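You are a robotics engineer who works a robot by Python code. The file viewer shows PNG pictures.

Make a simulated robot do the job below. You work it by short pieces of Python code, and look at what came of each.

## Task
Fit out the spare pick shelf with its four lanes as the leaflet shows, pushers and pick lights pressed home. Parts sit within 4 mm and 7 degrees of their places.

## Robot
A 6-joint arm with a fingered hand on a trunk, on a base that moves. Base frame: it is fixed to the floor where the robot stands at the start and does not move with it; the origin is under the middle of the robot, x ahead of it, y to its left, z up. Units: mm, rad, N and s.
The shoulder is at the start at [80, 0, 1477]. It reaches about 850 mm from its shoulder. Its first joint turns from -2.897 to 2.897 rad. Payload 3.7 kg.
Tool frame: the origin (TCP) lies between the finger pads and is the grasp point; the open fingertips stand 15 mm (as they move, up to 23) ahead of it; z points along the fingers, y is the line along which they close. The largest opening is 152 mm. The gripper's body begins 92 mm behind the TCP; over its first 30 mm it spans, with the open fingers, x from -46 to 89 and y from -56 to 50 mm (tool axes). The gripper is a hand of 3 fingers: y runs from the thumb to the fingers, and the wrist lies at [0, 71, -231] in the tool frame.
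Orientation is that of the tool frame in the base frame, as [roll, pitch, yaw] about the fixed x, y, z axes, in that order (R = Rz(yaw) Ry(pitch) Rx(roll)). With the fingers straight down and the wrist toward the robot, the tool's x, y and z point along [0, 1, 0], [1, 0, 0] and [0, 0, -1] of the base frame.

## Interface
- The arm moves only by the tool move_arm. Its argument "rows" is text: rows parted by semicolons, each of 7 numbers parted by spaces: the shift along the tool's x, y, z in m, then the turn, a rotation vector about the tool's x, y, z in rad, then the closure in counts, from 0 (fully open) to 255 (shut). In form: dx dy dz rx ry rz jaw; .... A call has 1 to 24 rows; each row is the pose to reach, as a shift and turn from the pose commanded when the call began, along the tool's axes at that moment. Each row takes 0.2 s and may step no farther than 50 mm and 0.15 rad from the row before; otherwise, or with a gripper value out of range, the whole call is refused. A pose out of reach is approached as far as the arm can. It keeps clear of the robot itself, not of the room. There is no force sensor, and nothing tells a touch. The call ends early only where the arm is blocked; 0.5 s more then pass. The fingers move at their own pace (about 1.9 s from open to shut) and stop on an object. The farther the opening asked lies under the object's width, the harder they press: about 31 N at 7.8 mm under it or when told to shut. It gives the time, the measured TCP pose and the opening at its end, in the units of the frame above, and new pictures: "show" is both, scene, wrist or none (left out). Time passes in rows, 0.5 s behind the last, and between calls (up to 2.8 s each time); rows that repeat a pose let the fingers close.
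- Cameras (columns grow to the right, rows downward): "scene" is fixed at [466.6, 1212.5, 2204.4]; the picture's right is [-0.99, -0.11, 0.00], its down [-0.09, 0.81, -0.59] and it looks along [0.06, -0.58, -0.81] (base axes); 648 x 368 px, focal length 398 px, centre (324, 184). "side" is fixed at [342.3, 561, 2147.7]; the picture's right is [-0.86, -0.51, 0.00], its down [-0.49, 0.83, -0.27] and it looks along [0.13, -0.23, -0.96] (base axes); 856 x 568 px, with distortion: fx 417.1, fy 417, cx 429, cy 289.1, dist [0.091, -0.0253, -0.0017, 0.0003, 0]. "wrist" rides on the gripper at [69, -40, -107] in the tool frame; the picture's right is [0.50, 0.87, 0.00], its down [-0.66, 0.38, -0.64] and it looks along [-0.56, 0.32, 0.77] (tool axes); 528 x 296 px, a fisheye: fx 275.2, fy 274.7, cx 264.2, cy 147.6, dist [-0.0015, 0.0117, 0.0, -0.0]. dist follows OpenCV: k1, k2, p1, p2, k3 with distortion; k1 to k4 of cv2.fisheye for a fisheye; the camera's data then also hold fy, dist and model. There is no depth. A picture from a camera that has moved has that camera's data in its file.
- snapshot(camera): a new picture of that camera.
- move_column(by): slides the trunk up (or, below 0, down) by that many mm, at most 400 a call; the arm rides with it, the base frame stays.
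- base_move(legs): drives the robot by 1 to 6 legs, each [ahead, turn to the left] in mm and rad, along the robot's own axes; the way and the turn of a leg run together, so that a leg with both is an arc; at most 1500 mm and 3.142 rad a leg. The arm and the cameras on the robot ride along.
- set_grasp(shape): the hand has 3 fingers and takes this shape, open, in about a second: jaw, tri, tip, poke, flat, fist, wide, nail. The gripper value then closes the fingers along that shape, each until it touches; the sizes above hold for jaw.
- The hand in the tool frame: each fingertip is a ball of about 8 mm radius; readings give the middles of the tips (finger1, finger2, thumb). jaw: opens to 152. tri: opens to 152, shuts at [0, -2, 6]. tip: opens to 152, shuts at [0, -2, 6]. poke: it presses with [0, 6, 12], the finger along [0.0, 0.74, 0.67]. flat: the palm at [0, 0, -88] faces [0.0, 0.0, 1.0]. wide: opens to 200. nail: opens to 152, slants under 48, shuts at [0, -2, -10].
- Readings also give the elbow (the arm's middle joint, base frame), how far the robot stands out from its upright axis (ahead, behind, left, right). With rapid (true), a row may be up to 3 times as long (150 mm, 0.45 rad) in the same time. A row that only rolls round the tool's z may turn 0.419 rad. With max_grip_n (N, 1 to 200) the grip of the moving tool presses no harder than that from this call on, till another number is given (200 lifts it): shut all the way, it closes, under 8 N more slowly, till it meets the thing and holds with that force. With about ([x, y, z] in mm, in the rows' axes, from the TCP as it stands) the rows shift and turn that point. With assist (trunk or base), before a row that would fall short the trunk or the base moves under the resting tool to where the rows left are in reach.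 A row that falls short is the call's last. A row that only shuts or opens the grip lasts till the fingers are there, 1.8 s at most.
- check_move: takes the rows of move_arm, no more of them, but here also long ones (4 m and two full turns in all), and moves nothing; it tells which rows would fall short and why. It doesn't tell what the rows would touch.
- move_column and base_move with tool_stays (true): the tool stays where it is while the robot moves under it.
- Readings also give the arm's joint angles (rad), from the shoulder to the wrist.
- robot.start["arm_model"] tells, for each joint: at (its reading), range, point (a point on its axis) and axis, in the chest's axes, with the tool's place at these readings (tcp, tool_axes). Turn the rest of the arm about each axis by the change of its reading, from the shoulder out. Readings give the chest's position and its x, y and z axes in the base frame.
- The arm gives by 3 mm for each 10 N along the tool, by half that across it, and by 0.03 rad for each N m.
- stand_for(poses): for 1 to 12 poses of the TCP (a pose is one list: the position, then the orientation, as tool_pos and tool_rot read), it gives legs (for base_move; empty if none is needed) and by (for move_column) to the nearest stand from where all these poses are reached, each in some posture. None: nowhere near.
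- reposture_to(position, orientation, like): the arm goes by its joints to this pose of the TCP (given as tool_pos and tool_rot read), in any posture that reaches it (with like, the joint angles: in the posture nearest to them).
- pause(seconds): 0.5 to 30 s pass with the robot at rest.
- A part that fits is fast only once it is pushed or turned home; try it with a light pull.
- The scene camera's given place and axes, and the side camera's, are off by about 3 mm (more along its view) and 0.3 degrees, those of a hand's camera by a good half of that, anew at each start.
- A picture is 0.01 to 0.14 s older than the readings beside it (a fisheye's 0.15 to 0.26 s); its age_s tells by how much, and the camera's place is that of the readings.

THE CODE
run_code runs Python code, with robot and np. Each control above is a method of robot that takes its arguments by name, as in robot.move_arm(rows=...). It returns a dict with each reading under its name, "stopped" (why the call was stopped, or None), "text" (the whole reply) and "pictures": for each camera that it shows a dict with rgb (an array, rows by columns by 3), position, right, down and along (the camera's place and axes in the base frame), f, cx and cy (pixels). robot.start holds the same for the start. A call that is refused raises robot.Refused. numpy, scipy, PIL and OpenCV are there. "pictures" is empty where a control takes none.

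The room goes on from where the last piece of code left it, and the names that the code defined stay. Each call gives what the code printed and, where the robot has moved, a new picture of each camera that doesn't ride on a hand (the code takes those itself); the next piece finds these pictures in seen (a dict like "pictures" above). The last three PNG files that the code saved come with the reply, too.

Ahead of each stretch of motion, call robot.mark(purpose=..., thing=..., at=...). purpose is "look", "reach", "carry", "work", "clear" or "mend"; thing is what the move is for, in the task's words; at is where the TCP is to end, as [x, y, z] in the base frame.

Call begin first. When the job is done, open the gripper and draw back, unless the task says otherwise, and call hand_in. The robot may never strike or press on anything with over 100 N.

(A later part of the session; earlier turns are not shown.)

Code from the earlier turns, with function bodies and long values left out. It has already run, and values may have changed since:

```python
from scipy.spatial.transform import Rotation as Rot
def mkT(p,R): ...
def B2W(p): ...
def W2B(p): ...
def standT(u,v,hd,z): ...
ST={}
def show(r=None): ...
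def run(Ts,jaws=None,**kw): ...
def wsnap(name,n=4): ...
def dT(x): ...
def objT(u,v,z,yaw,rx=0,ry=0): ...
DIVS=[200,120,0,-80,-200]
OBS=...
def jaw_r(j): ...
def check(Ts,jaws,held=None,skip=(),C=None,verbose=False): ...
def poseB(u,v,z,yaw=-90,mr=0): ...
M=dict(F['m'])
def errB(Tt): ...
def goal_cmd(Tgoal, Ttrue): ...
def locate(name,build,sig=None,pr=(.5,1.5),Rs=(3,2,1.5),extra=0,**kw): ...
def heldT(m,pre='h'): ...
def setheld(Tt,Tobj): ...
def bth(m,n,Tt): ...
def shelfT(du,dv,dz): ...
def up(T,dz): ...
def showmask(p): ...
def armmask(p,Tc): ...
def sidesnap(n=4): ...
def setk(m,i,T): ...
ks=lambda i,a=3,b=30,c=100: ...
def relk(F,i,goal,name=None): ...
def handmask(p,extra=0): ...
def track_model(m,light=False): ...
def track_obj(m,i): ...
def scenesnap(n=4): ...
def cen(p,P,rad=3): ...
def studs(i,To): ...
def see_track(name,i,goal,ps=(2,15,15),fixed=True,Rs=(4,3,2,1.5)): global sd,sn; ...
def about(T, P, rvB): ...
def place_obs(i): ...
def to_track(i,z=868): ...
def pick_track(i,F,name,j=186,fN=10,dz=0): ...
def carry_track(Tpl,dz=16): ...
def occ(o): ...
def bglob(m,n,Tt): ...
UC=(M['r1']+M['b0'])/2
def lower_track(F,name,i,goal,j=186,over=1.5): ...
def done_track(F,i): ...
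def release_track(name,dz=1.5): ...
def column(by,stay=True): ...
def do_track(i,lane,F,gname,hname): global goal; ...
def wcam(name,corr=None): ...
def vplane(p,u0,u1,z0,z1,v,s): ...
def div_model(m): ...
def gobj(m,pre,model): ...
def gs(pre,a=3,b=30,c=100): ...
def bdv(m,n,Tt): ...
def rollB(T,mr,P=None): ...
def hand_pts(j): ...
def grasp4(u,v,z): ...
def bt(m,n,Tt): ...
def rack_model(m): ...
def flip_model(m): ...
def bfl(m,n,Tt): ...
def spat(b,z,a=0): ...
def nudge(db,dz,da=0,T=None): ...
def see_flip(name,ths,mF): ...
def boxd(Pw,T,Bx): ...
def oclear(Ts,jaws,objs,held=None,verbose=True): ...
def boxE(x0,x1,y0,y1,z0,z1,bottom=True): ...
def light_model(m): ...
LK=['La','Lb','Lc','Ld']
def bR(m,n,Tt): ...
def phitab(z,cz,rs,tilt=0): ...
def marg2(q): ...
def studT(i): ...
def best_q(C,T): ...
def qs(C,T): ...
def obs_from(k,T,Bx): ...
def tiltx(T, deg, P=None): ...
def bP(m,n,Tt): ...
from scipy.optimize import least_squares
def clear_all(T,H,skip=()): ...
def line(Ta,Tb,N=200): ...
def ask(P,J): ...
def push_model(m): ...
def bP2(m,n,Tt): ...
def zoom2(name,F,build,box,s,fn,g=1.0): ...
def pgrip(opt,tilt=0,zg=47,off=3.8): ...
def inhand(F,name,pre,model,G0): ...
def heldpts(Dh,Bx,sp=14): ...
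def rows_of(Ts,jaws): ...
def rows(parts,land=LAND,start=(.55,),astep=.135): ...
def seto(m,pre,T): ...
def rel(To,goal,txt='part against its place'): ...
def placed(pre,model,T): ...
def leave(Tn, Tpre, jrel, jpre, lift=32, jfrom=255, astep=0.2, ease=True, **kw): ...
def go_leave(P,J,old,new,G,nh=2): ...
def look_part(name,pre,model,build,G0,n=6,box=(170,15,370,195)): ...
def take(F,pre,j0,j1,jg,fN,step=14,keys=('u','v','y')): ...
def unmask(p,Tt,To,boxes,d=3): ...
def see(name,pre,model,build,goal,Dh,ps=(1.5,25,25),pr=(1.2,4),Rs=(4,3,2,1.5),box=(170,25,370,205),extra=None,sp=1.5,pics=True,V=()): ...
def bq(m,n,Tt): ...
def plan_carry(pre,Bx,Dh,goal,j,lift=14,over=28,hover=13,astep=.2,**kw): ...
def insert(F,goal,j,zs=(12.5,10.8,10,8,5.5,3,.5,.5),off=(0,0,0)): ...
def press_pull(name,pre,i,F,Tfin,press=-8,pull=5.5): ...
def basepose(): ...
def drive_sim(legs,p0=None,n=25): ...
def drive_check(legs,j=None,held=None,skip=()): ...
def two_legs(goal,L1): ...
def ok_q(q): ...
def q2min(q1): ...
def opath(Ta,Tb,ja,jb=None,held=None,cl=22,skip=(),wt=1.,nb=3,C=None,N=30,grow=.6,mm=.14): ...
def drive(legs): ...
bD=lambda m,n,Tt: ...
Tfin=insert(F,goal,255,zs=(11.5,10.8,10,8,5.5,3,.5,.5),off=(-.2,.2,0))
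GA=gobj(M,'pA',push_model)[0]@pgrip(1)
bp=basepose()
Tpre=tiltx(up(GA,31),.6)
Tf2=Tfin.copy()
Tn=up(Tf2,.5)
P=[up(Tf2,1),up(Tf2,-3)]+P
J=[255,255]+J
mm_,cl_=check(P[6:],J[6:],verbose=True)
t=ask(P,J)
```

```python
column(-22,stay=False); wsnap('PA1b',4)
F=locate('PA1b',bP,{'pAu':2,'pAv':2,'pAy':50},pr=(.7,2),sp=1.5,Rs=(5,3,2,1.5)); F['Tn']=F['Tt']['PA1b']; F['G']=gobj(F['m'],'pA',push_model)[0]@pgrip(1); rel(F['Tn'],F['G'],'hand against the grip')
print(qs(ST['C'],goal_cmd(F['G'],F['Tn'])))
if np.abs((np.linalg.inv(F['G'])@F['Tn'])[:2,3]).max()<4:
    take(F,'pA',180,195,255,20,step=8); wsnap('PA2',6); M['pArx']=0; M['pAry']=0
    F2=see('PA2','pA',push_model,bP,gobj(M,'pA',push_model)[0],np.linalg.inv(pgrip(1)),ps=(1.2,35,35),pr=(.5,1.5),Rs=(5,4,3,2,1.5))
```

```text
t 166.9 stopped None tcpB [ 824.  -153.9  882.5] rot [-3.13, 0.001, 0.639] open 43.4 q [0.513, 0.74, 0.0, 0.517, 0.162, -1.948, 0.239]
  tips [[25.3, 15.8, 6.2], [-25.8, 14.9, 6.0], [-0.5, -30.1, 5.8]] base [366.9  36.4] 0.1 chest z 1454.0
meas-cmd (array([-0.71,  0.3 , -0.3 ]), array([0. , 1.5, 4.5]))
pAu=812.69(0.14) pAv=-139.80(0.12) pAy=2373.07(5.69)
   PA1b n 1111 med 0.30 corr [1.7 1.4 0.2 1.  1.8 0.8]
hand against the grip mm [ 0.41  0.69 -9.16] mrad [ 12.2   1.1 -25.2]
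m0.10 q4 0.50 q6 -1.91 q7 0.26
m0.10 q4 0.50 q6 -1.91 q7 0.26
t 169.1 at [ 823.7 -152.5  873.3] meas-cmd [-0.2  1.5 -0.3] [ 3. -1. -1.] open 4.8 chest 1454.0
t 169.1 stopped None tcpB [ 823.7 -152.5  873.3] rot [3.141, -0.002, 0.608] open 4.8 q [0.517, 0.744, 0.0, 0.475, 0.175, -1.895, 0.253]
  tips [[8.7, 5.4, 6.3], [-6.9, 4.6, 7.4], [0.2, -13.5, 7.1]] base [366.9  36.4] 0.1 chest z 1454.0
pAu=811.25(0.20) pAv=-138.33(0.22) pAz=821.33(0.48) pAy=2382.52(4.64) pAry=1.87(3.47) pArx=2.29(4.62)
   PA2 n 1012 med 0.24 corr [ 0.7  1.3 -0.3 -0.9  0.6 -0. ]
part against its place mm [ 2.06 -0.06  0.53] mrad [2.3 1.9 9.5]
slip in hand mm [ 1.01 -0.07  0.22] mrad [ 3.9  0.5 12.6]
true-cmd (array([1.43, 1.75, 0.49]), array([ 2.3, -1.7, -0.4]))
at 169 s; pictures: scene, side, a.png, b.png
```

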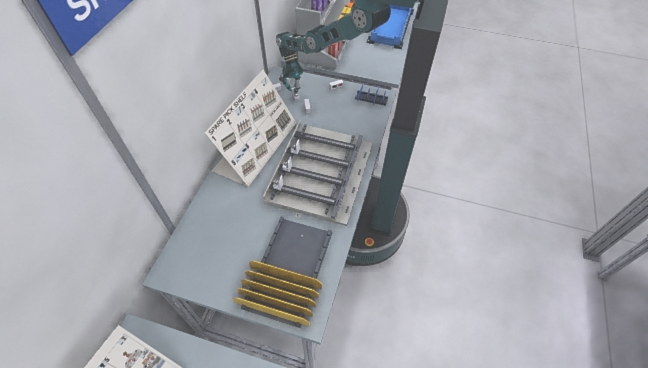

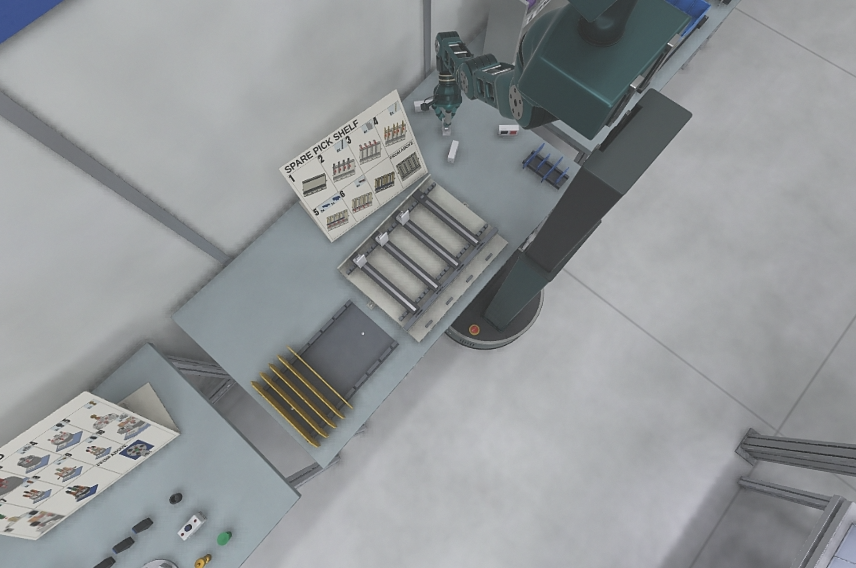

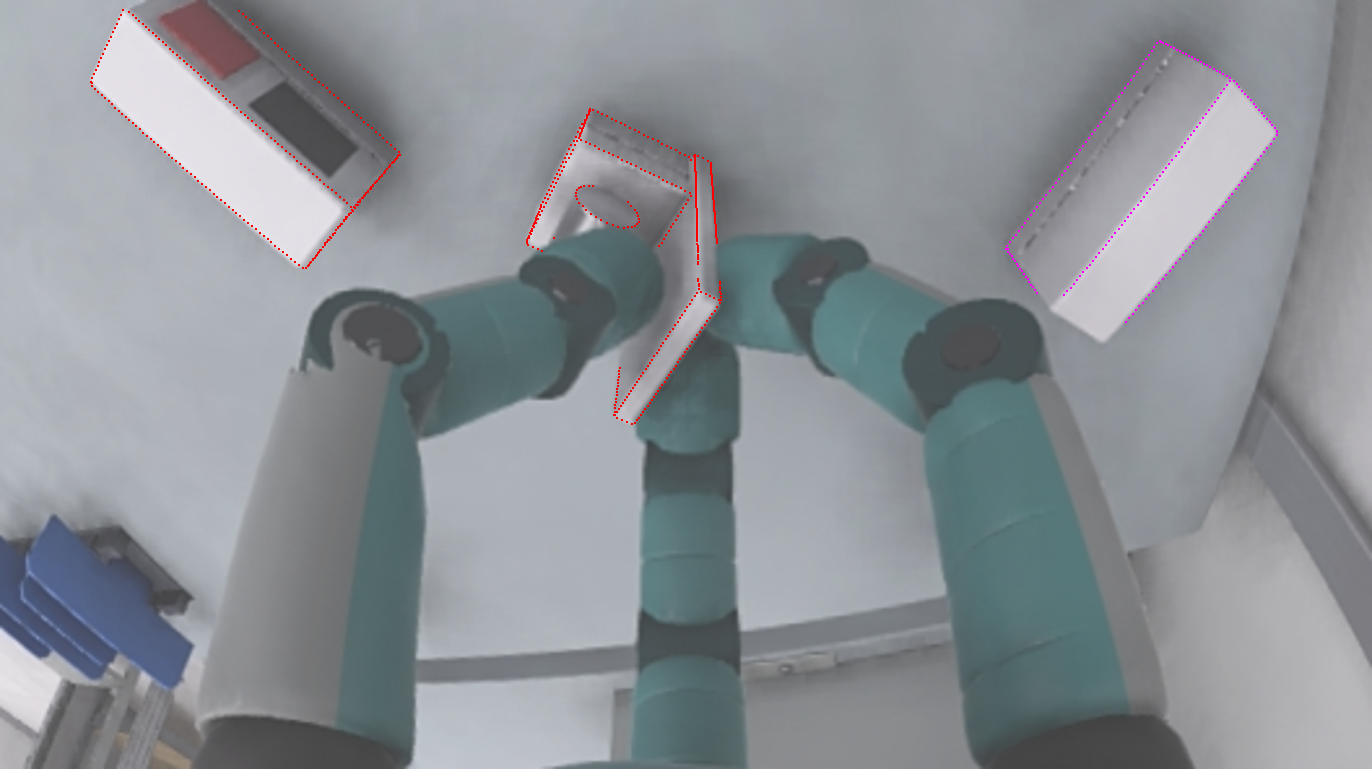

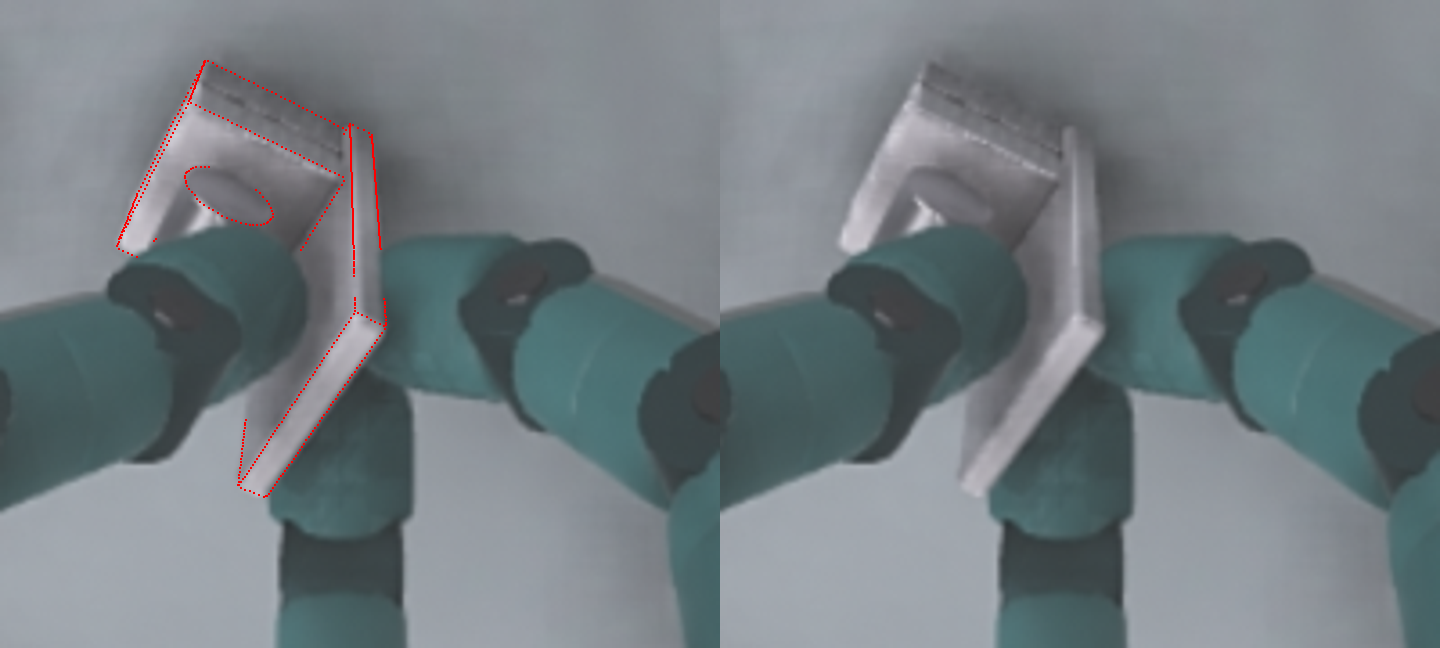

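```python
for k in LK: o=gobj(M,k,light_model); obs_from(k,o[0],o[2])
goal=studT(0); Dh0=dT([.3,-1,-1,-29,-8,-5])@np.linalg.inv(pgrip(1))
robot.mark(purpose='carry',thing='pusher',at=(goal@np.linalg.inv(Dh0))[:3,3].round().tolist())
column(24,stay=False)
P,HP,Tpl=plan_carry('pA',push_model(M)[1][:2],Dh0,goal,250,lift=1,hover=14,astep=.22,mm=.075,cl=22,wt=1); mm_,cl_=check(P,250,HP,verbose=True); t=ask(P,255); print([int(np.degrees(np.arccos(-T[2,2]))) for T in P])
```

```text
t 170.1 stopped None tcpB [ 824.3 -153.3  896.9] rot [3.141, -0.002, 0.608] open 4.8 q [0.517, 0.742, 0.0, 0.478, 0.175, -1.897, 0.255]
  tips [[6.7, 3.0, 4.9], [-6.2, 3.3, 4.6], [0.2, -11.1, 6.4]] base [366.9  36.4] 0.1 chest z 1477.5
meas-cmd (array([ 0.37,  0.68, -0.74]), array([ 3.1, -1.4, -1.3]))
0 [ 834.1 -154.   898.4] 250 [ 0.5   0.69  0.6   0.13 -1.93  0.19] m 0.08 22 bench
1 [ 851.6 -150.1  900.6] 250 [ 0.45  0.62  0.78  0.03 -1.93  0.04] m 0.08 21 bench
2 [ 861.5 -140.1  904.5] 250 [ 0.4   0.53  0.97 -0.06 -1.93 -0.12] m 0.07 23 bench
3 [ 860.3 -122.6  908.1] 250 [ 0.35  0.42  1.17 -0.15 -1.93 -0.28] m 0.07 25 bench
4 [846.9 -99.2 911.4] 250 [ 0.29  0.29  1.37 -0.24 -1.92 -0.44] m 0.08 27 bench
5 [824.3 -72.5 915.7] 250 [ 0.23  0.17  1.56 -0.33 -1.91 -0.61] m 0.10 22 leaflet
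6 [797.5 -45.2 922.4] 250 [ 0.15  0.05  1.73 -0.41 -1.9  -0.76] m 0.11 26 Lb
7 [773.3 -21.1 930.8] 250 [ 0.06 -0.04  1.86 -0.48 -1.88 -0.91] m 0.13 25 Lb
8 [7.539e+02 4.000e-01 9.403e+02] 250 [-0.04 -0.11  1.96 -0.56 -1.86 -1.05] m 0.14 25 leaflet
9 [740.2  20.2 949.9] 250 [-0.14 -0.15  2.03 -0.62 -1.84 -1.19] m 0.16 22 leaflet
10 [732.3  39.5 958.7] 250 [-0.25 -0.18  2.07 -0.69 -1.82 -1.32] m 0.18 29 back
11 [728.3  59.4 966.3] 250 [-0.36 -0.18  2.1  -0.74 -1.8  -1.45] m 0.21 35 back
12 [726.3  79.7 972.2] 250 [-0.45 -0.18  2.11 -0.78 -1.77 -1.59] m 0.24 41 back
13 [724.1 100.  976. ] 250 [-0.54 -0.17  2.11 -0.8  -1.72 -1.73] m 0.28 46 back
14 [720.  117.3 976.9] 250 [-0.61 -0.17  2.11 -0.79 -1.67 -1.87] m 0.34 47 back
15 [712.4 129.5 974.1] 250 [-0.65 -0.18  2.12 -0.75 -1.59 -2.02] m 0.42 45 stud0
16 [700.5 134.6 967.7] 250 [-0.66 -0.22  2.14 -0.67 -1.49 -2.19] m 0.43 35 stud0
17 [683.  133.6 959.8] 250 [-0.63 -0.3   2.18 -0.54 -1.36 -2.37] m 0.39 23 stud0
18 [666.3 131.5 951.7] 250 [-0.59 -0.37  2.2  -0.42 -1.23 -2.52] m 0.36 15 stud0
19 [666.3 131.5 943.9] 250 [-0.59 -0.38  2.18 -0.42 -1.2  -2.51] m 0.39 7 stud0
20 [666.3 131.5 941.6] 250 [-0.59 -0.38  2.17 -0.42 -1.19 -2.51] m 0.40 5 stud0
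21 [666.3 131.5 941.3] 250 [-0.59 -0.38  2.17 -0.42 -1.19 -2.51] m 0.40 4 stud0
22 [666.3 131.5 941.3] 250 [-0.59 -0.38  2.17 -0.42 -1.19 -2.51] m 0.40 4 stud0
rows 23 margin 0.07 dq 0.20 clear 4 stud0@21
every row is in reach
fingertips at the last pose, as now bent (base frame): [[676.0, -1.0, 936.0], [678.0, 11.0, 936.0], [692.0, 2.0, 936.0]]
[3, 9, 14, 18, 21, 23, 23, 22, 20, 18, 16, 14, 12, 10, 8, 6, 4, 3, 1, 1, 1, 1, 1]
at 170 s; pictures: scene, side
```

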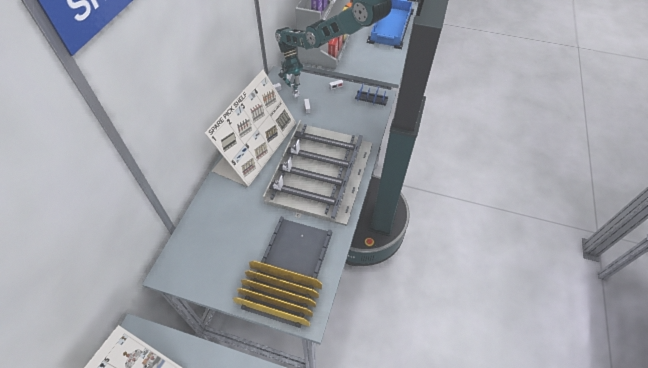

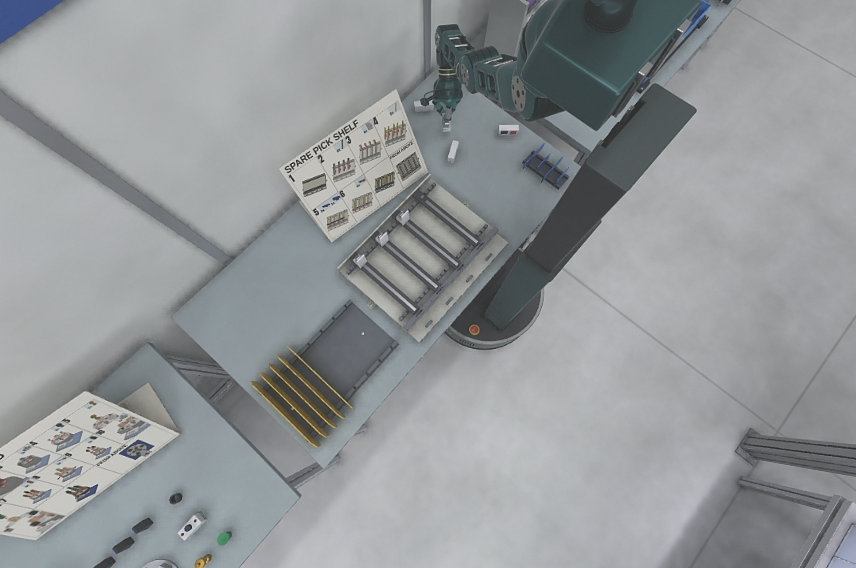

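```python
run(P,255,rapid=True); show(); wsnap('PA3',6); F=see('PA3','pA',push_model,bP,goal,Dh0,ps=(1.2,35,35),Rs=(5,4,3,2,1.5))
Tq=goal_cmd(goal@np.linalg.inv(F['Dh']),F['Tn']); t=ask([up(Tq,z) for z in(12,0,-10)],255); print(best_q(ST['C'],up(Tq,-10)).round(2))
```

```text
t 175.2 at [669.7 132.3 941.3] meas-cmd [ 3.4  0.9 -0. ] [-1.  6. -2.] open 4.8 chest 1477.5
t 175.2 stopped None tcpB [669.7 132.3 941.3] rot [-3.116, -0.009, -1.769] open 4.8 q [-0.59, -0.368, 0.0, 2.162, -0.421, -1.197, -2.512]
  tips [[6.7, 3.0, 4.9], [-5.4, 3.2, 5.2], [0.2, -11.1, 6.4]] base [366.9  36.4] 0.1 chest z 1477.5
pAu=688.52(0.11) pAv=134.01(0.21) pAz=890.56(0.41) pAy=-10.71(3.97) pAry=13.53(3.05) pArx=15.13(3.63)
   PA3 n 3321 med 0.29 corr [-0.3 -0.3  0.4 -3.8 -0.3 -0.9]
part against its place mm [ 2.31  2.86 15.13] mrad [ 15.2  16.3 -10.4]
slip in hand mm [-0.36  0.21  0.67] mrad [15.3  6.8 -9.1]
true-cmd (array([3.12, 2.68, 0.65]), array([-0.1,  9.5, -1.3]))
every row is in reach
fingertips at the last pose, as now bent (base frame): [[673.0, -3.0, 911.0], [675.0, 8.0, 911.0], [689.0, 0.0, 910.0]]
[-0.62 -0.4   0.    2.08 -0.48 -1.09 -2.44]
at 175 s; pictures: scene, side, a.png, b.png
```

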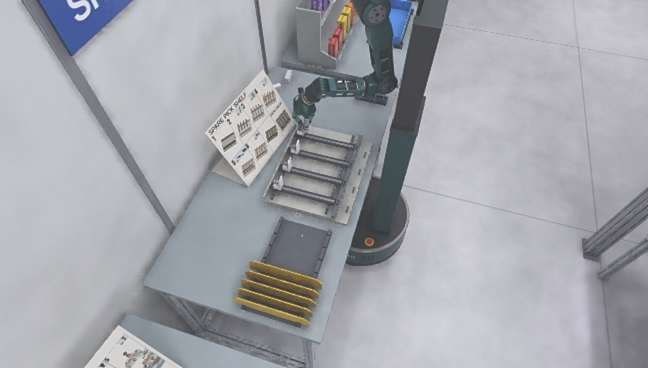

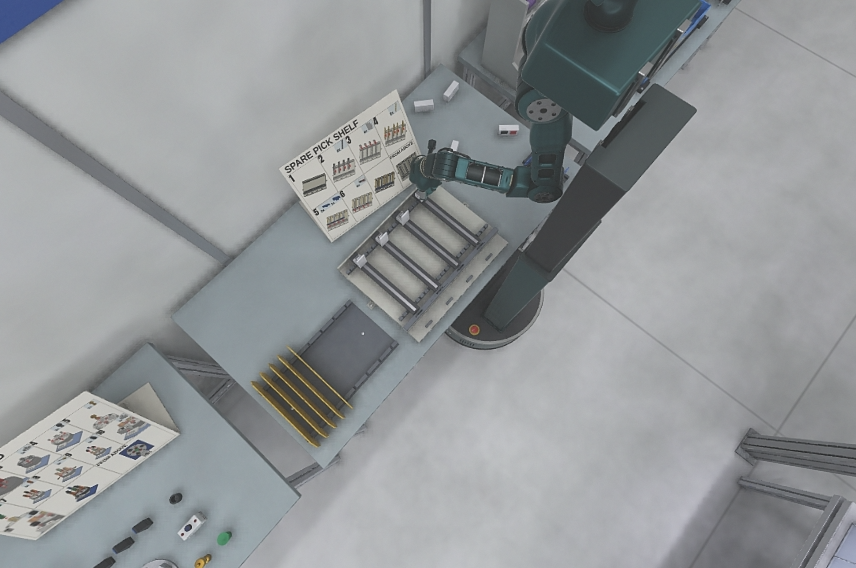

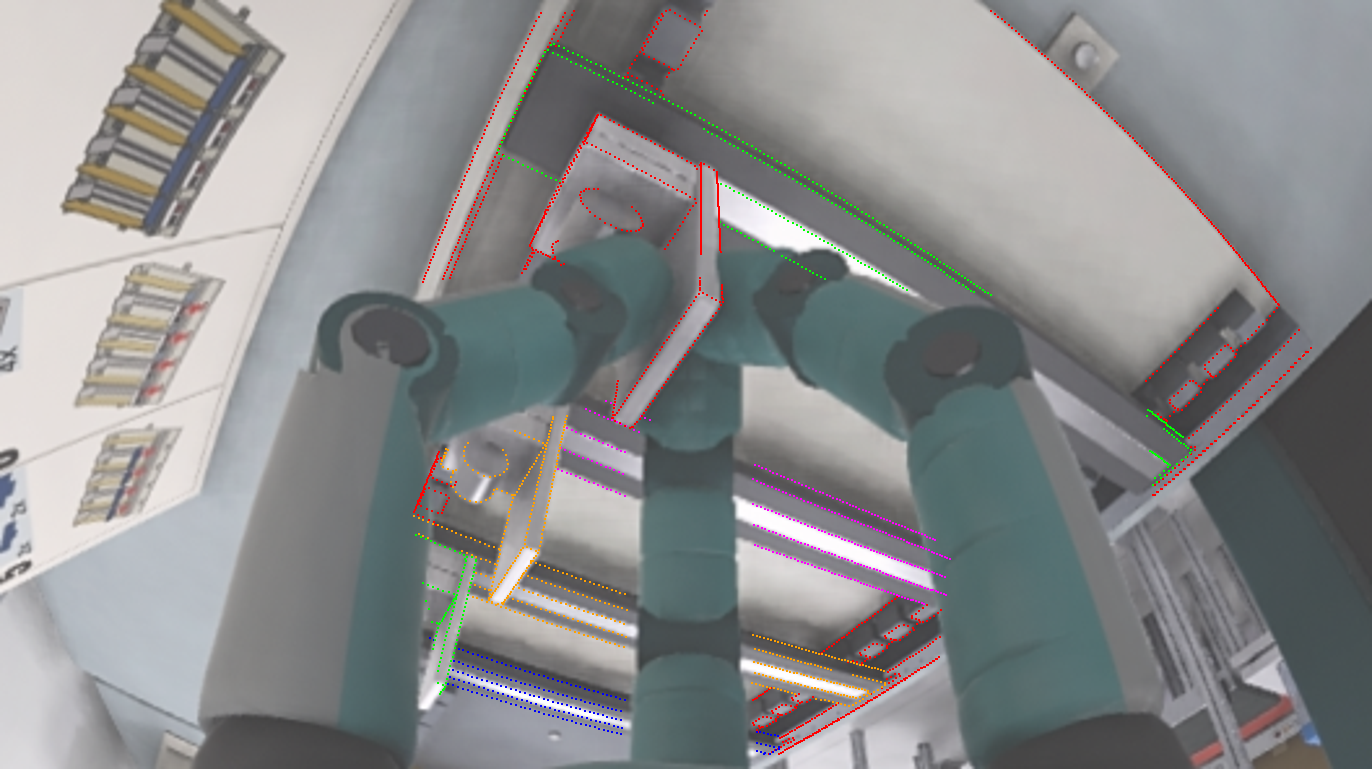

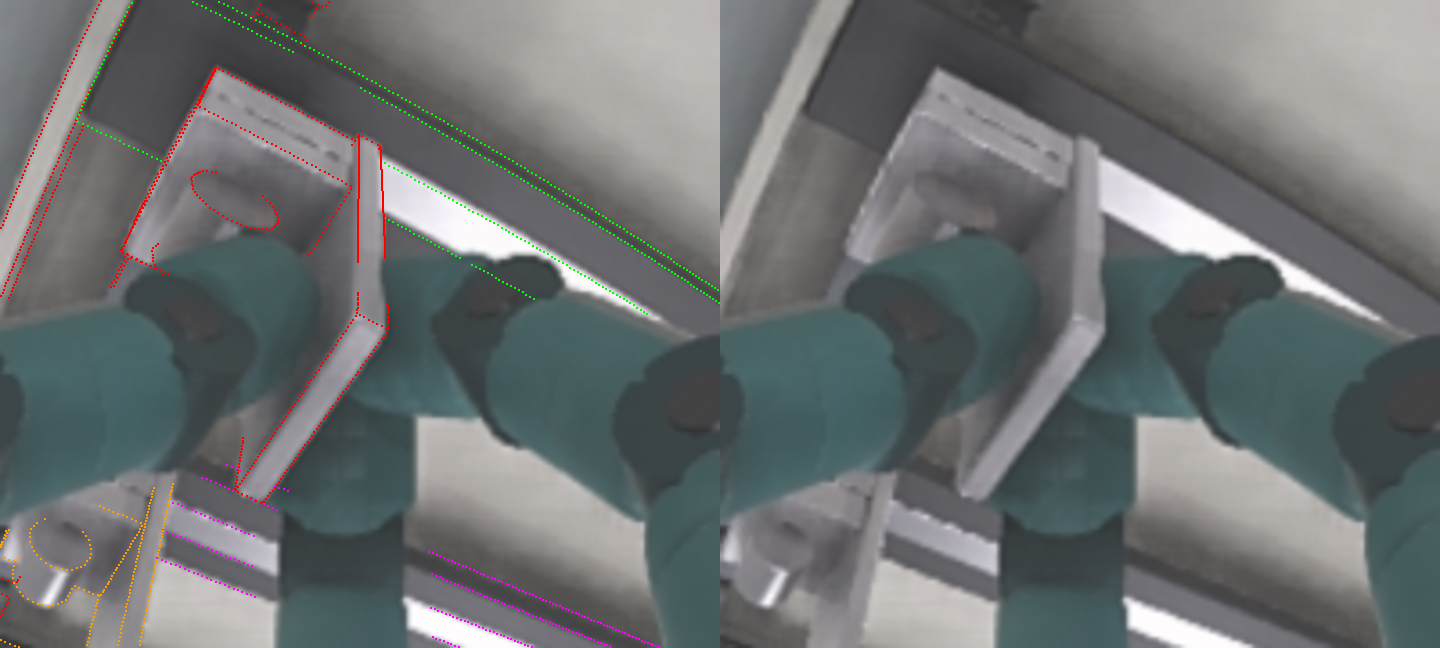

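```python
Dh=F['Dh']; Tfin=insert(F,goal,255,zs=(13,11.2,10.3,8,5.5,3,.5,.5),off=(-.4,.2,0)); show(); wsnap('PA4',6); F=see('PA4','pA',push_model,bP,goal,Dh,ps=(1,20,20))
```

```text
t 177.3 at [662.8 130.9 926.9] meas-cmd [0.  1.5 0.5] [ 2. -2. -2.] open 4.8 chest 1477.5
t 177.3 stopped None tcpB [662.8 130.9 926.9] rot [-3.091, -0.021, -1.759] open 4.8 q [-0.625, -0.396, 0.0, 2.115, -0.471, -1.127, -2.452]
  tips [[6.7, 3.0, 4.9], [-5.4, 3.2, 5.2], [0.2, -11.1, 6.4]] base [366.9  36.4] 0.1 chest z 1477.5
pAu=685.66(0.11) pAv=131.51(0.19) pAz=875.74(0.39) pAy=2.61(4.06) pAry=-14.35(3.02) pArx=-0.75(3.71)
   PA4 n 3119 med 0.27 corr [-0.3 -1.2  1.  -4.7  0.3  1.3]
part against its place mm [-0.6   0.36  0.32] mrad [ -0.7 -11.5   3. ]
slip in hand mm [ 0.23 -0.14  0.14] mrad [-3.7 -5.1  4.9]
true-cmd (array([2.37, 2.87, 0.2 ]), array([ 2.9,  3.1, -3.3]))
at 177 s; pictures: scene, side, a.png, b.png
```

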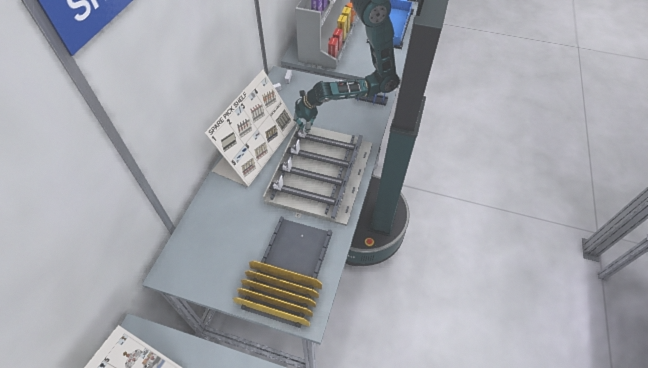

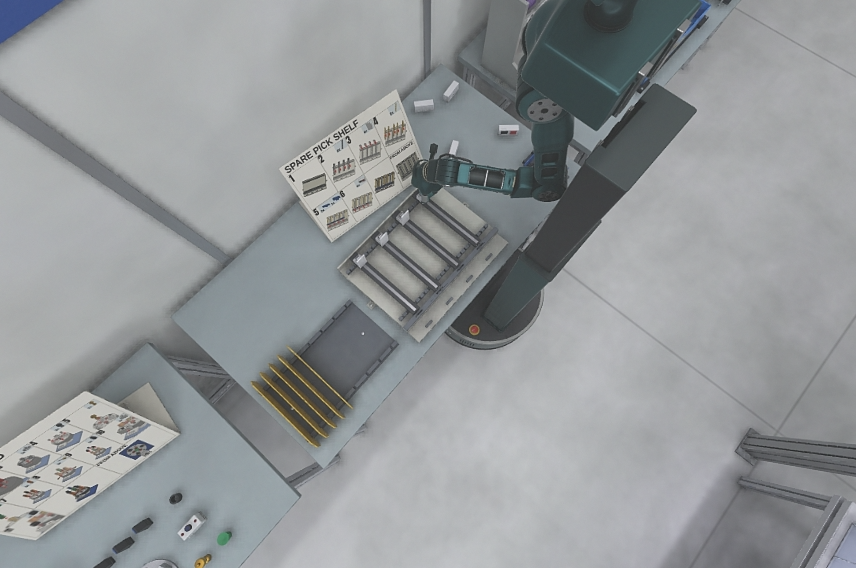

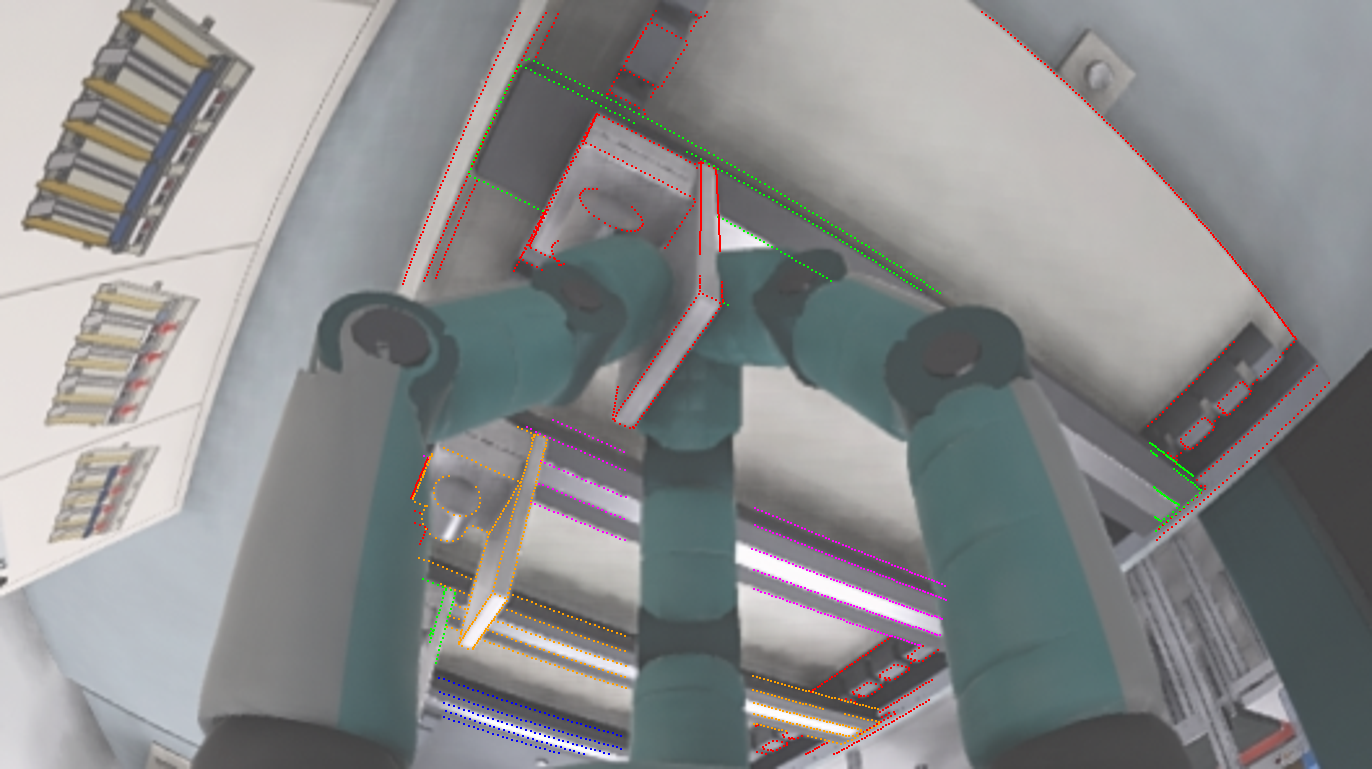

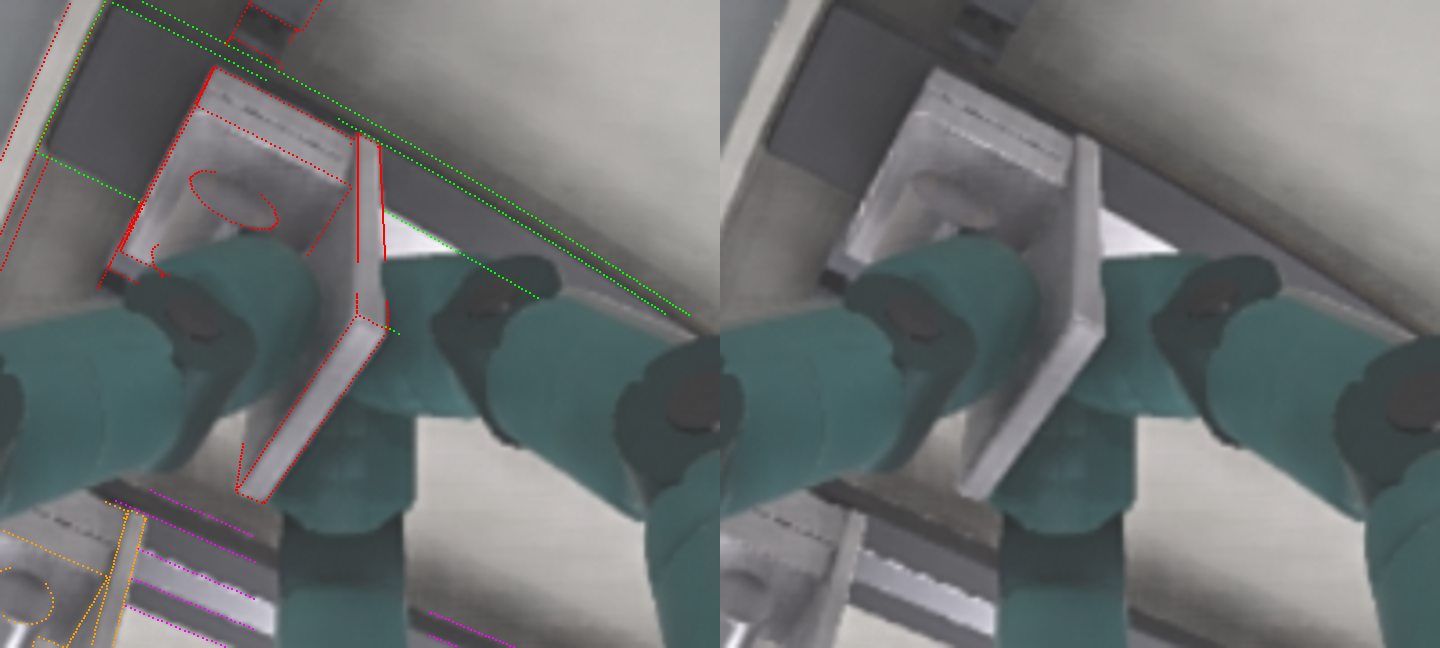

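```python
M['k0z']=874.7; M['k0ry']=0
F8=press_pull('PA5','pA',0,F,Tfin,press=-10.5,pull=4.5); show()
```

```text
t 178.3 at [662.8 131.1 923.9] meas-cmd [-0.   1.7  8.5] [  5. -11.   1.] open 5.0 chest 1479.2
t 179.3 at [664.1 130.4 930.4] meas-cmd [1.3 1.1 0. ] [ 2.  2. -3.] open 4.7 chest 1477.9
rose by 6.5
pAu=685.86(0.11) pAv=131.03(0.24) pAz=878.93(0.39) pAy=-0.53(4.19) pAry=-14.19(2.90) pArx=2.85(4.06) k0z=877.27(0.43) k0ry=-13.97(3.07) k0rx=-18.15(18.20) k0v=131.09(0.23) k0u=582.11(0.17)
   PA5 n 3065 med 0.28 corr [ 0.  -1.1  1.8 -2.5  0.   1.7]
part against its place mm [-0.4  -0.12  4.23] mrad [  2.8 -14.2  -0.1]
slip in hand mm [ 0.21 -0.04  0.31] mrad [ 3.1 -0.5 -2.2]
true-cmd (array([ 2.39,  2.42, -0.9 ]), array([ 3.4,  3.7, -4.2]))
against the stud mm [-0.42 -0.02  0.21] mrad [21.  -0.2 -0.1]
track at the stud rose 4.021675834069583
t 179.3 stopped None tcpB [664.1 130.4 930.4] rot [-3.095, -0.021, -1.759] open 4.7 q [-0.623, -0.394, 0.0, 2.129, -0.466, -1.14, -2.461]
  tips [[6.0, 3.2, 5.6], [-5.4, 3.2, 5.2], [0.2, -11.1, 6.4]] base [366.9  36.4] 0.1 chest z 1477.9
at 179 s; pictures: scene, side, a.png, b.png
```

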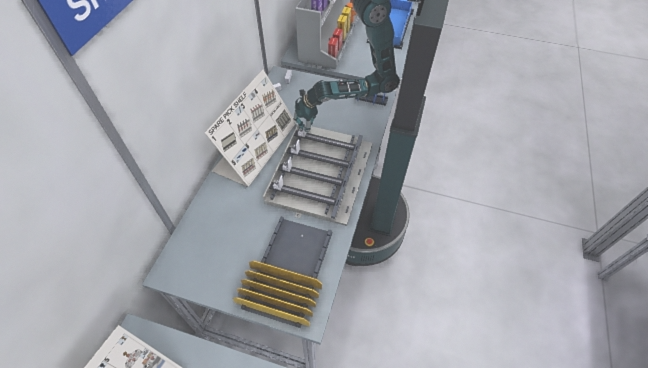

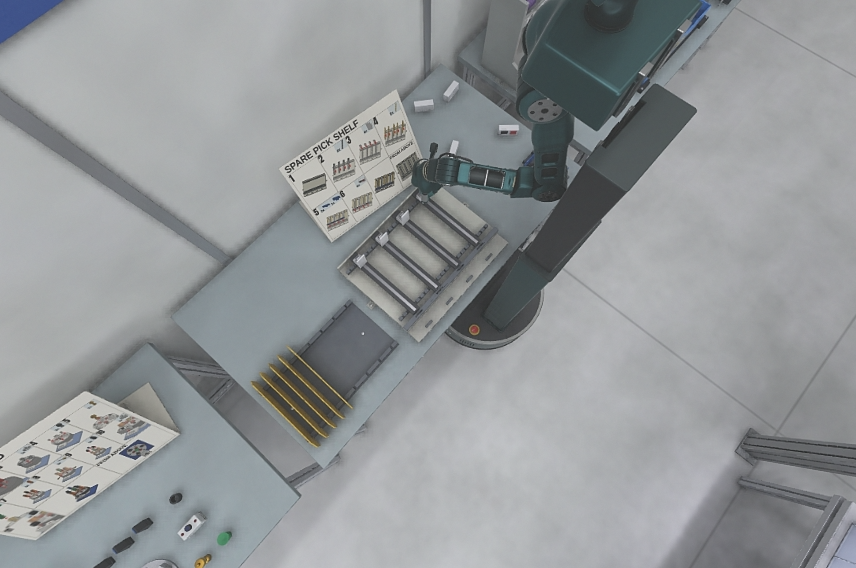

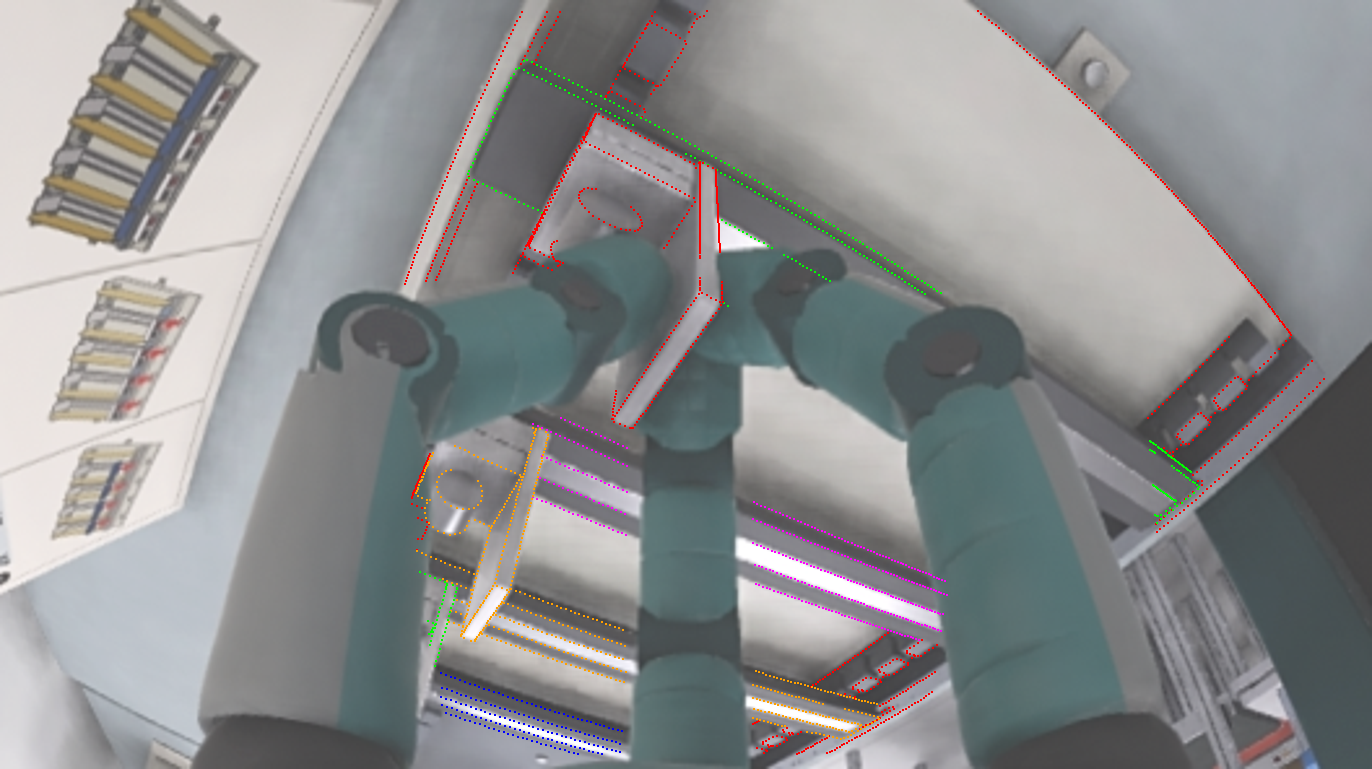

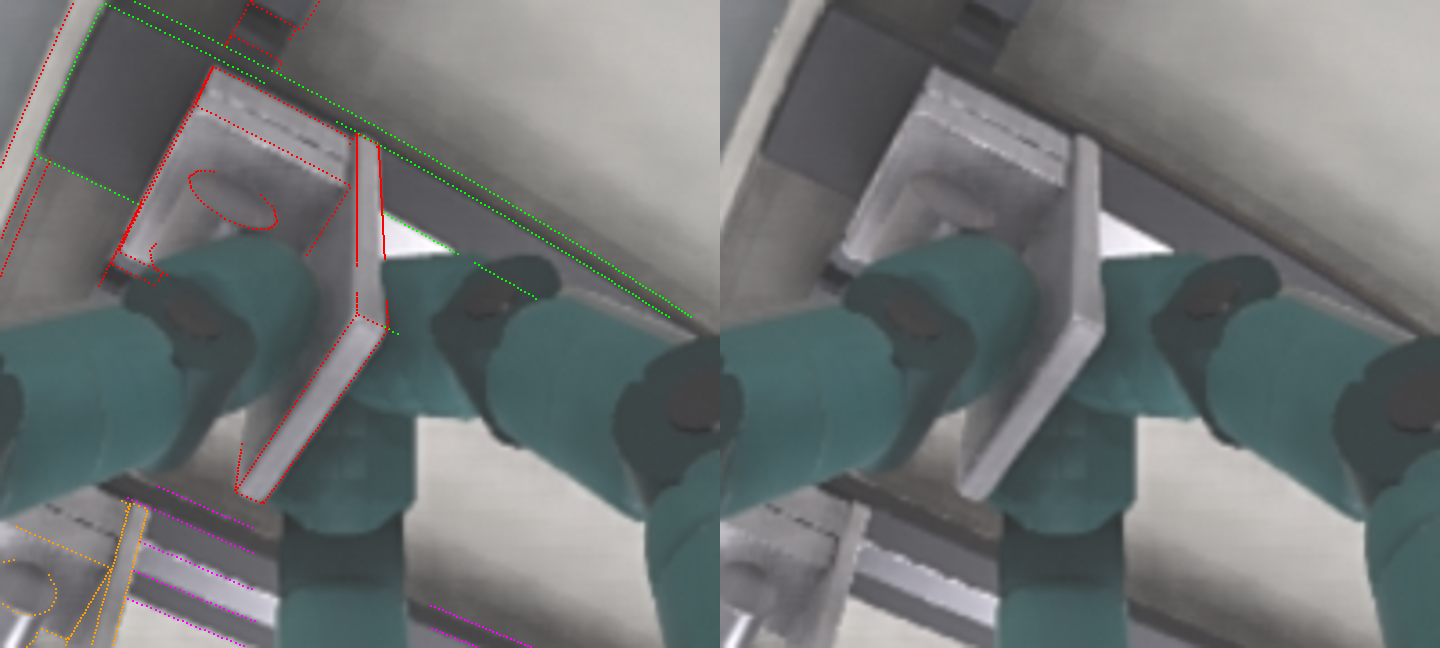

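```python
def dgrip(tilt=0,depth=16,off=4.2):   # tool in the divider's frame, thumb on its +v side
    R=np.diag([1.,-1,-1])@Rot.from_rotvec([0,np.radians(tilt),0]).as_matrix()
    return mkT(np.array([0,-off,M['dH']-depth])-R[:,2]*6,R)
def divT(k): return shelfT(UC,DIVS[k],0)
def mg3(C,T):
    q=best_q(C,T); return -1 if q is None else min(marg2(q),q[1]-q2min(q[0])+.1)
print(W2B((divT(0)@dgrip(20))[:3,2]))
vs=np.arange(-500,701,50); print(' '*22,' '.join('%4d'%v for v in vs))
for tilt in(0,15,30):
  for cz in(1479,1420,1360,1300):
    C=standT(195,-80,90,cz)
    for nm,u,z in(('pick',530,824),('place',580,850)):
        print('%2d %d %-6s        '%(tilt,cz,nm),' '.join('%4s'%('.' if m_<.08 else int(m_*100)) for m_ in[min(mg3(C,objT(u,v,z+dz,0)@dgrip(tilt)) for dz in(0,70)) for v in vs]))
```

```text
[ 3.42019331e-01 -7.45441631e-04 -9.39692621e-01]
                       -500 -450 -400 -350 -300 -250 -200 -150 -100  -50    0   50  100  150  200  250  300  350  400  450  500  550  600  650  700
 0 1479 pick              .    .    .    .    .    .    .    .    .    .   10   19   28   38   47   56   65   63   30    .    .    .    .    .    .
 0 1479 place             .    .    .    .    .    .    .    .    .    .    9   16   25   33   42   51   61   46    .    .    .    .    .    .    .
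 0 1420 pick              .    .    .    .    .    .    .    .    .    .    .    .   12   21   30   39   47   57   65   37    .    .    .    .    .
 0 1420 place             .    .    .    .    .    .    .    .    .    .    .    .    9   17   26   35   44   54   54    .    .    .    .    .    .
 0 1360 pick              .    .    .    .    .    .    .    .    .    .    .    .    .    .   13   22   30   40   50   55   29    .    .    .    .
 0 1360 place             .    .    .    .    .    .    .    .    .    .    .    .    .    .   10   19   28   38   49   49    .    .    .    .    .
 0 1300 pick              .    .    .    .    .    .    .    .    .    .    .    .    .    .    .    .   14   23   34   46   48    .    .    .    .
 0 1300 place             .    .    .    .    .    .    .    .    .    .    .    .    .    .    .    .   13   23   35   48   29    .    .    .    .
15 1479 pick              .    .    .    .    .    .    .    .    8   11   27   38   49   54   57   60   65   72   64   23    .    .    .    .    .
15 1479 place             .    .    .    .    .    .    .    .    9   16   24   33   42   51   60   68   76   79   54    .    .    .    .    .    .
15 1420 pick              .    .    .    .    .    .    .    .    .    .   10   21   31   41   49   57   64   71   66   61   26    .    .    .    .
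15 1420 place             .    .    .    .    .    .    .    .    .    .    8   17   25   34   42   50   57   66   73   57    .    .    .    .    .
15 1360 pick              .    .    .    .    .    .    .    .    .    .    .    .   13   22   29   37   44   51   60   56   53    .    .    .    .
15 1360 place             .    .    .    .    .    .    .    .    .    .    .    .    8   16   23   31   39   48   57   64   49    .    .    .    .
15 1300 pick              .    .    .    .    .    .    .    .    .    .    .    .    .    .    9   16   24   32   42   52   50   48    .    .    .
15 1300 place             .    .    .    .    .    .    .    .    .    .    .    .    .    .    .   13   21   30   41   52   57   22    .    .    .
30 1479 pick              .    .    .    .    .    .    .   13    .    .    .   23   34   37   39   43   49   57   66   38    .    .    .    .    .
30 1479 place             .    .    .    .   10    9   11   16   16    9   27   39   49   52   55   58   63   70   68   32    .    .    .    .    .
30 1420 pick              .    .    .    .    .    .    .    .    .    .    .   23   34   37   39   43   49   57   64   56   43    .    .    .    .
30 1420 place             .    .    .    .    .    .    .    .   10    8   27   39   45   48   54   58   63   70   75   68   34    .    .    .    .
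30 1360 pick              .    .    .    .    .    .    .    .    .    .    .   21   21   24   31   40   50   58   63   57   49   34    .    .    .
30 1360 place             .    .    .    .    .    .    .    .    .    .   13   22   30   33   39   47   59   65   72   67   61   16    .    .    .
30 1300 pick              .    .    .    .    .    .    .    .    .    .    .    .    .   10   16   26   38   49   57   57   51   44    .    .    .
30 1300 place             .    .    .    .    .    .    .    .    .    .    .    .   11   18   24   31   38   45   54   64   61   54    .    .    .
at 179 s; pictures: none, as the robot has not moved
```

```python
for tilt in(15,20):
  for us in(180,195):
    for vs_ in(455,470,485):
        C=standT(us,vs_-80,90,1477); g=dgrip(tilt)
        print(tilt,us,vs_,'picks',[round(mg3(C,gobj(M,'d%d'%i,div_model)[0]@g),2) for i in(4,3,2)],'places',[[round(mg3(C,up(divT(k)@g,dz)),2) for dz in(0,30,100)] for k in(0,1)])
print(OBS.keys())
```

```text
15 180 455 picks [-1, np.float64(0.43), np.float64(0.65)] places [[np.float64(0.48), np.float64(0.39), np.float64(0.2)], [np.float64(0.35), np.float64(0.27), np.float64(0.08)]]
15 180 470 picks [np.float64(0.21), np.float64(0.54), np.float64(0.72)] places [[np.float64(0.45), np.float64(0.37), np.float64(0.18)], [np.float64(0.33), np.float64(0.25), np.float64(0.06)]]
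15 180 485 picks [np.float64(0.38), np.float64(0.62), np.float64(0.79)] places [[np.float64(0.43), np.float64(0.34), np.float64(0.15)], [np.float64(0.31), np.float64(0.23), np.float64(0.04)]]
15 195 455 picks [np.float64(0.15), np.float64(0.52), np.float64(0.71)] places [[np.float64(0.46), np.float64(0.38), np.float64(0.19)], [np.float64(0.3), np.float64(0.24), np.float64(0.06)]]
15 195 470 picks [np.float64(0.35), np.float64(0.61), np.float64(0.78)] places [[np.float64(0.44), np.float64(0.35), np.float64(0.16)], [np.float64(0.28), np.float64(0.22), np.float64(0.04)]]
15 195 485 picks [np.float64(0.48), np.float64(0.69), np.float64(0.77)] places [[np.float64(0.41), np.float64(0.32), np.float64(0.14)], [np.float64(0.29), np.float64(0.2), np.float64(0.02)]]
20 180 455 picks [np.float64(0.08), np.float64(0.5), np.float64(0.7)] places [[np.float64(0.51), np.float64(0.46), np.float64(0.27)], [np.float64(0.28), np.float64(0.28), np.float64(0.13)]]
20 180 470 picks [np.float64(0.32), np.float64(0.59), np.float64(0.77)] places [[np.float64(0.49), np.float64(0.43), np.float64(0.24)], [np.float64(0.27), np.float64(0.26), np.float64(0.11)]]
20 180 485 picks [np.float64(0.45), np.float64(0.68), np.float64(0.76)] places [[np.float64(0.44), np.float64(0.4), np.float64(0.21)], [np.float64(0.29), np.float64(0.27), np.float64(0.09)]]
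20 195 455 picks [np.float64(0.26), np.float64(0.57), np.float64(0.76)] places [[np.float64(0.46), np.float64(0.45), np.float64(0.25)], [np.float64(0.21), np.float64(0.21), np.float64(0.11)]]
20 195 470 picks [np.float64(0.42), np.float64(0.66), np.float64(0.74)] places [[np.float64(0.43), np.float64(0.42), np.float64(0.23)], [np.float64(0.23), np.float64(0.22), np.float64(0.09)]]
20 195 485 picks [np.float64(0.54), np.float64(0.74), np.float64(0.71)] places [[np.float64(0.38), np.float64(0.37), np.float64(0.2)], [np.float64(0.25), np.float64(0.24), np.float64(0.07)]]
dict_keys(['bench', 'deck', 'front', 'backcomb', 'back', 'ledge', 'tracks', 'divs', 'trk0', 'stud0', 'trk1', 'stud1', 'trk2', 'stud2', 'bar1', 'bar2', 'trk3', 'stud3', 'La', 'Lb', 'Lc', 'Ld', 'stops', 'pB', 'pC', 'pD_'])
at 179 s; pictures: none, as the robot has not moved
```

```python
M['k0u']=580.8; placed('pA',push_model,studT(0)); TILT=18
OBS.pop('divs'); 
def div_obs(i): o=gobj(M,'d%d'%i,div_model); obs_from('d%d'%i,o[0],o[2])
for i in range(5): div_obs(i)
Tf2=Tfin.copy(); Tf2[:3,3]+=B2W([-1.6,0,0]); Tn=up(Tf2,0)
Te=about(up(Tn,62),Tn[:3,3],[0,0,-1000]); Te[:3,3]+=B2W([5,15,0]); print(qs(ST['C'],Te))
P,J=leave(Tn,Te,205,205,astep=.25); P=[up(Tf2,1),up(Tf2,-3.5)]+P; J=[255,255]+J; mm_,cl_=check(P[6:],J[6:],verbose=True); t=ask(P,J)
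G=gobj(M,'d4',div_model)[0]@dgrip(TILT)
def three_legs(goal,L1,a1):
    g=np.array([goal[0],goal[1],np.radians(goal[2])]); a2=g[2]-basepose()[2]-a1
    x=least_squares(lambda x:(drive_sim([[L1,a1],[x[0],a2],[x[1],0]])[-1]-g)[:2],[50,300]).x; return [[L1,a1],[float(x[0]),float(a2)],[float(x[1]),0]]
legs=three_legs((185,390,90),-235,np.radians(25)); print(legs)
if 'every row' in t and mm_>.08 and cl_>5:
    robot.mark(purpose='clear',thing='pusher',at=Te[:3,3].round().tolist()); run(P,J,rapid=True); show(); O=drive_check(legs)
```

```text
m-0.03 q4 2.11 q6 -2.04 q7 -1.76
0 [670.5 148.9 982.5] 205 [-0.75 -0.17  2.17 -0.61 -1.64 -2.41] m 0.37 31 pA
1 [669.8 157.2 996.4] 205 [-0.75 -0.15  2.21 -0.65 -1.75 -2.24] m 0.26 45 pA
2 [668.6 144.8 989.1] 205 [-0.71 -0.22  2.24 -0.67 -1.74 -2.04] m 0.27 38 pA
3 [666.8 148.6 991.8] 205 [-0.77 -0.12  2.16 -0.79 -1.96 -1.89] m 0.05 42 pA
4 [666.2 146.6 989.7] 205 [-0.78 -0.1   2.12 -0.83 -2.02 -1.8 ] m -0.02 40 pA
5 [666.3 144.7 988.1] 205 [-0.77 -0.1   2.11 -0.83 -2.04 -1.77] m -0.03 39 pA
6 [666.2 144.4 987.9] 205 [-0.77 -0.1   2.11 -0.84 -2.04 -1.76] m -0.03 38 pA
7 [666.2 144.4 987.9] 205 [-0.77 -0.1   2.11 -0.84 -2.04 -1.76] m -0.03 38 pA
rows 8 margin -0.03 dq 0.50 clear 31 pA@0
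would fall short: row 14 (row 14: joint 5 at its end (1 is at the shoulder); short by 3.0 mm and 0.035 rad; no clear posture reaches the last pose from here; it does with the base -100.0 mm ahead and 0.0 to the left; it does with the tool turned by [0.244, 0.105, 0.0] rad about the base axes; with assist the robot looks for a place from which the rows are in reach)
fingertips at the last pose, as now bent (base frame): [[676.0, 17.0, 983.0], [686.0, 21.0, 983.0], [687.0, 6.0, 982.0]]
[[-235, np.float64(0.4363323129985824)], [89.67701518865329, 1.1322231253289323], [332.8148531896449, 0]]
at 179 s; pictures: scene, side
```

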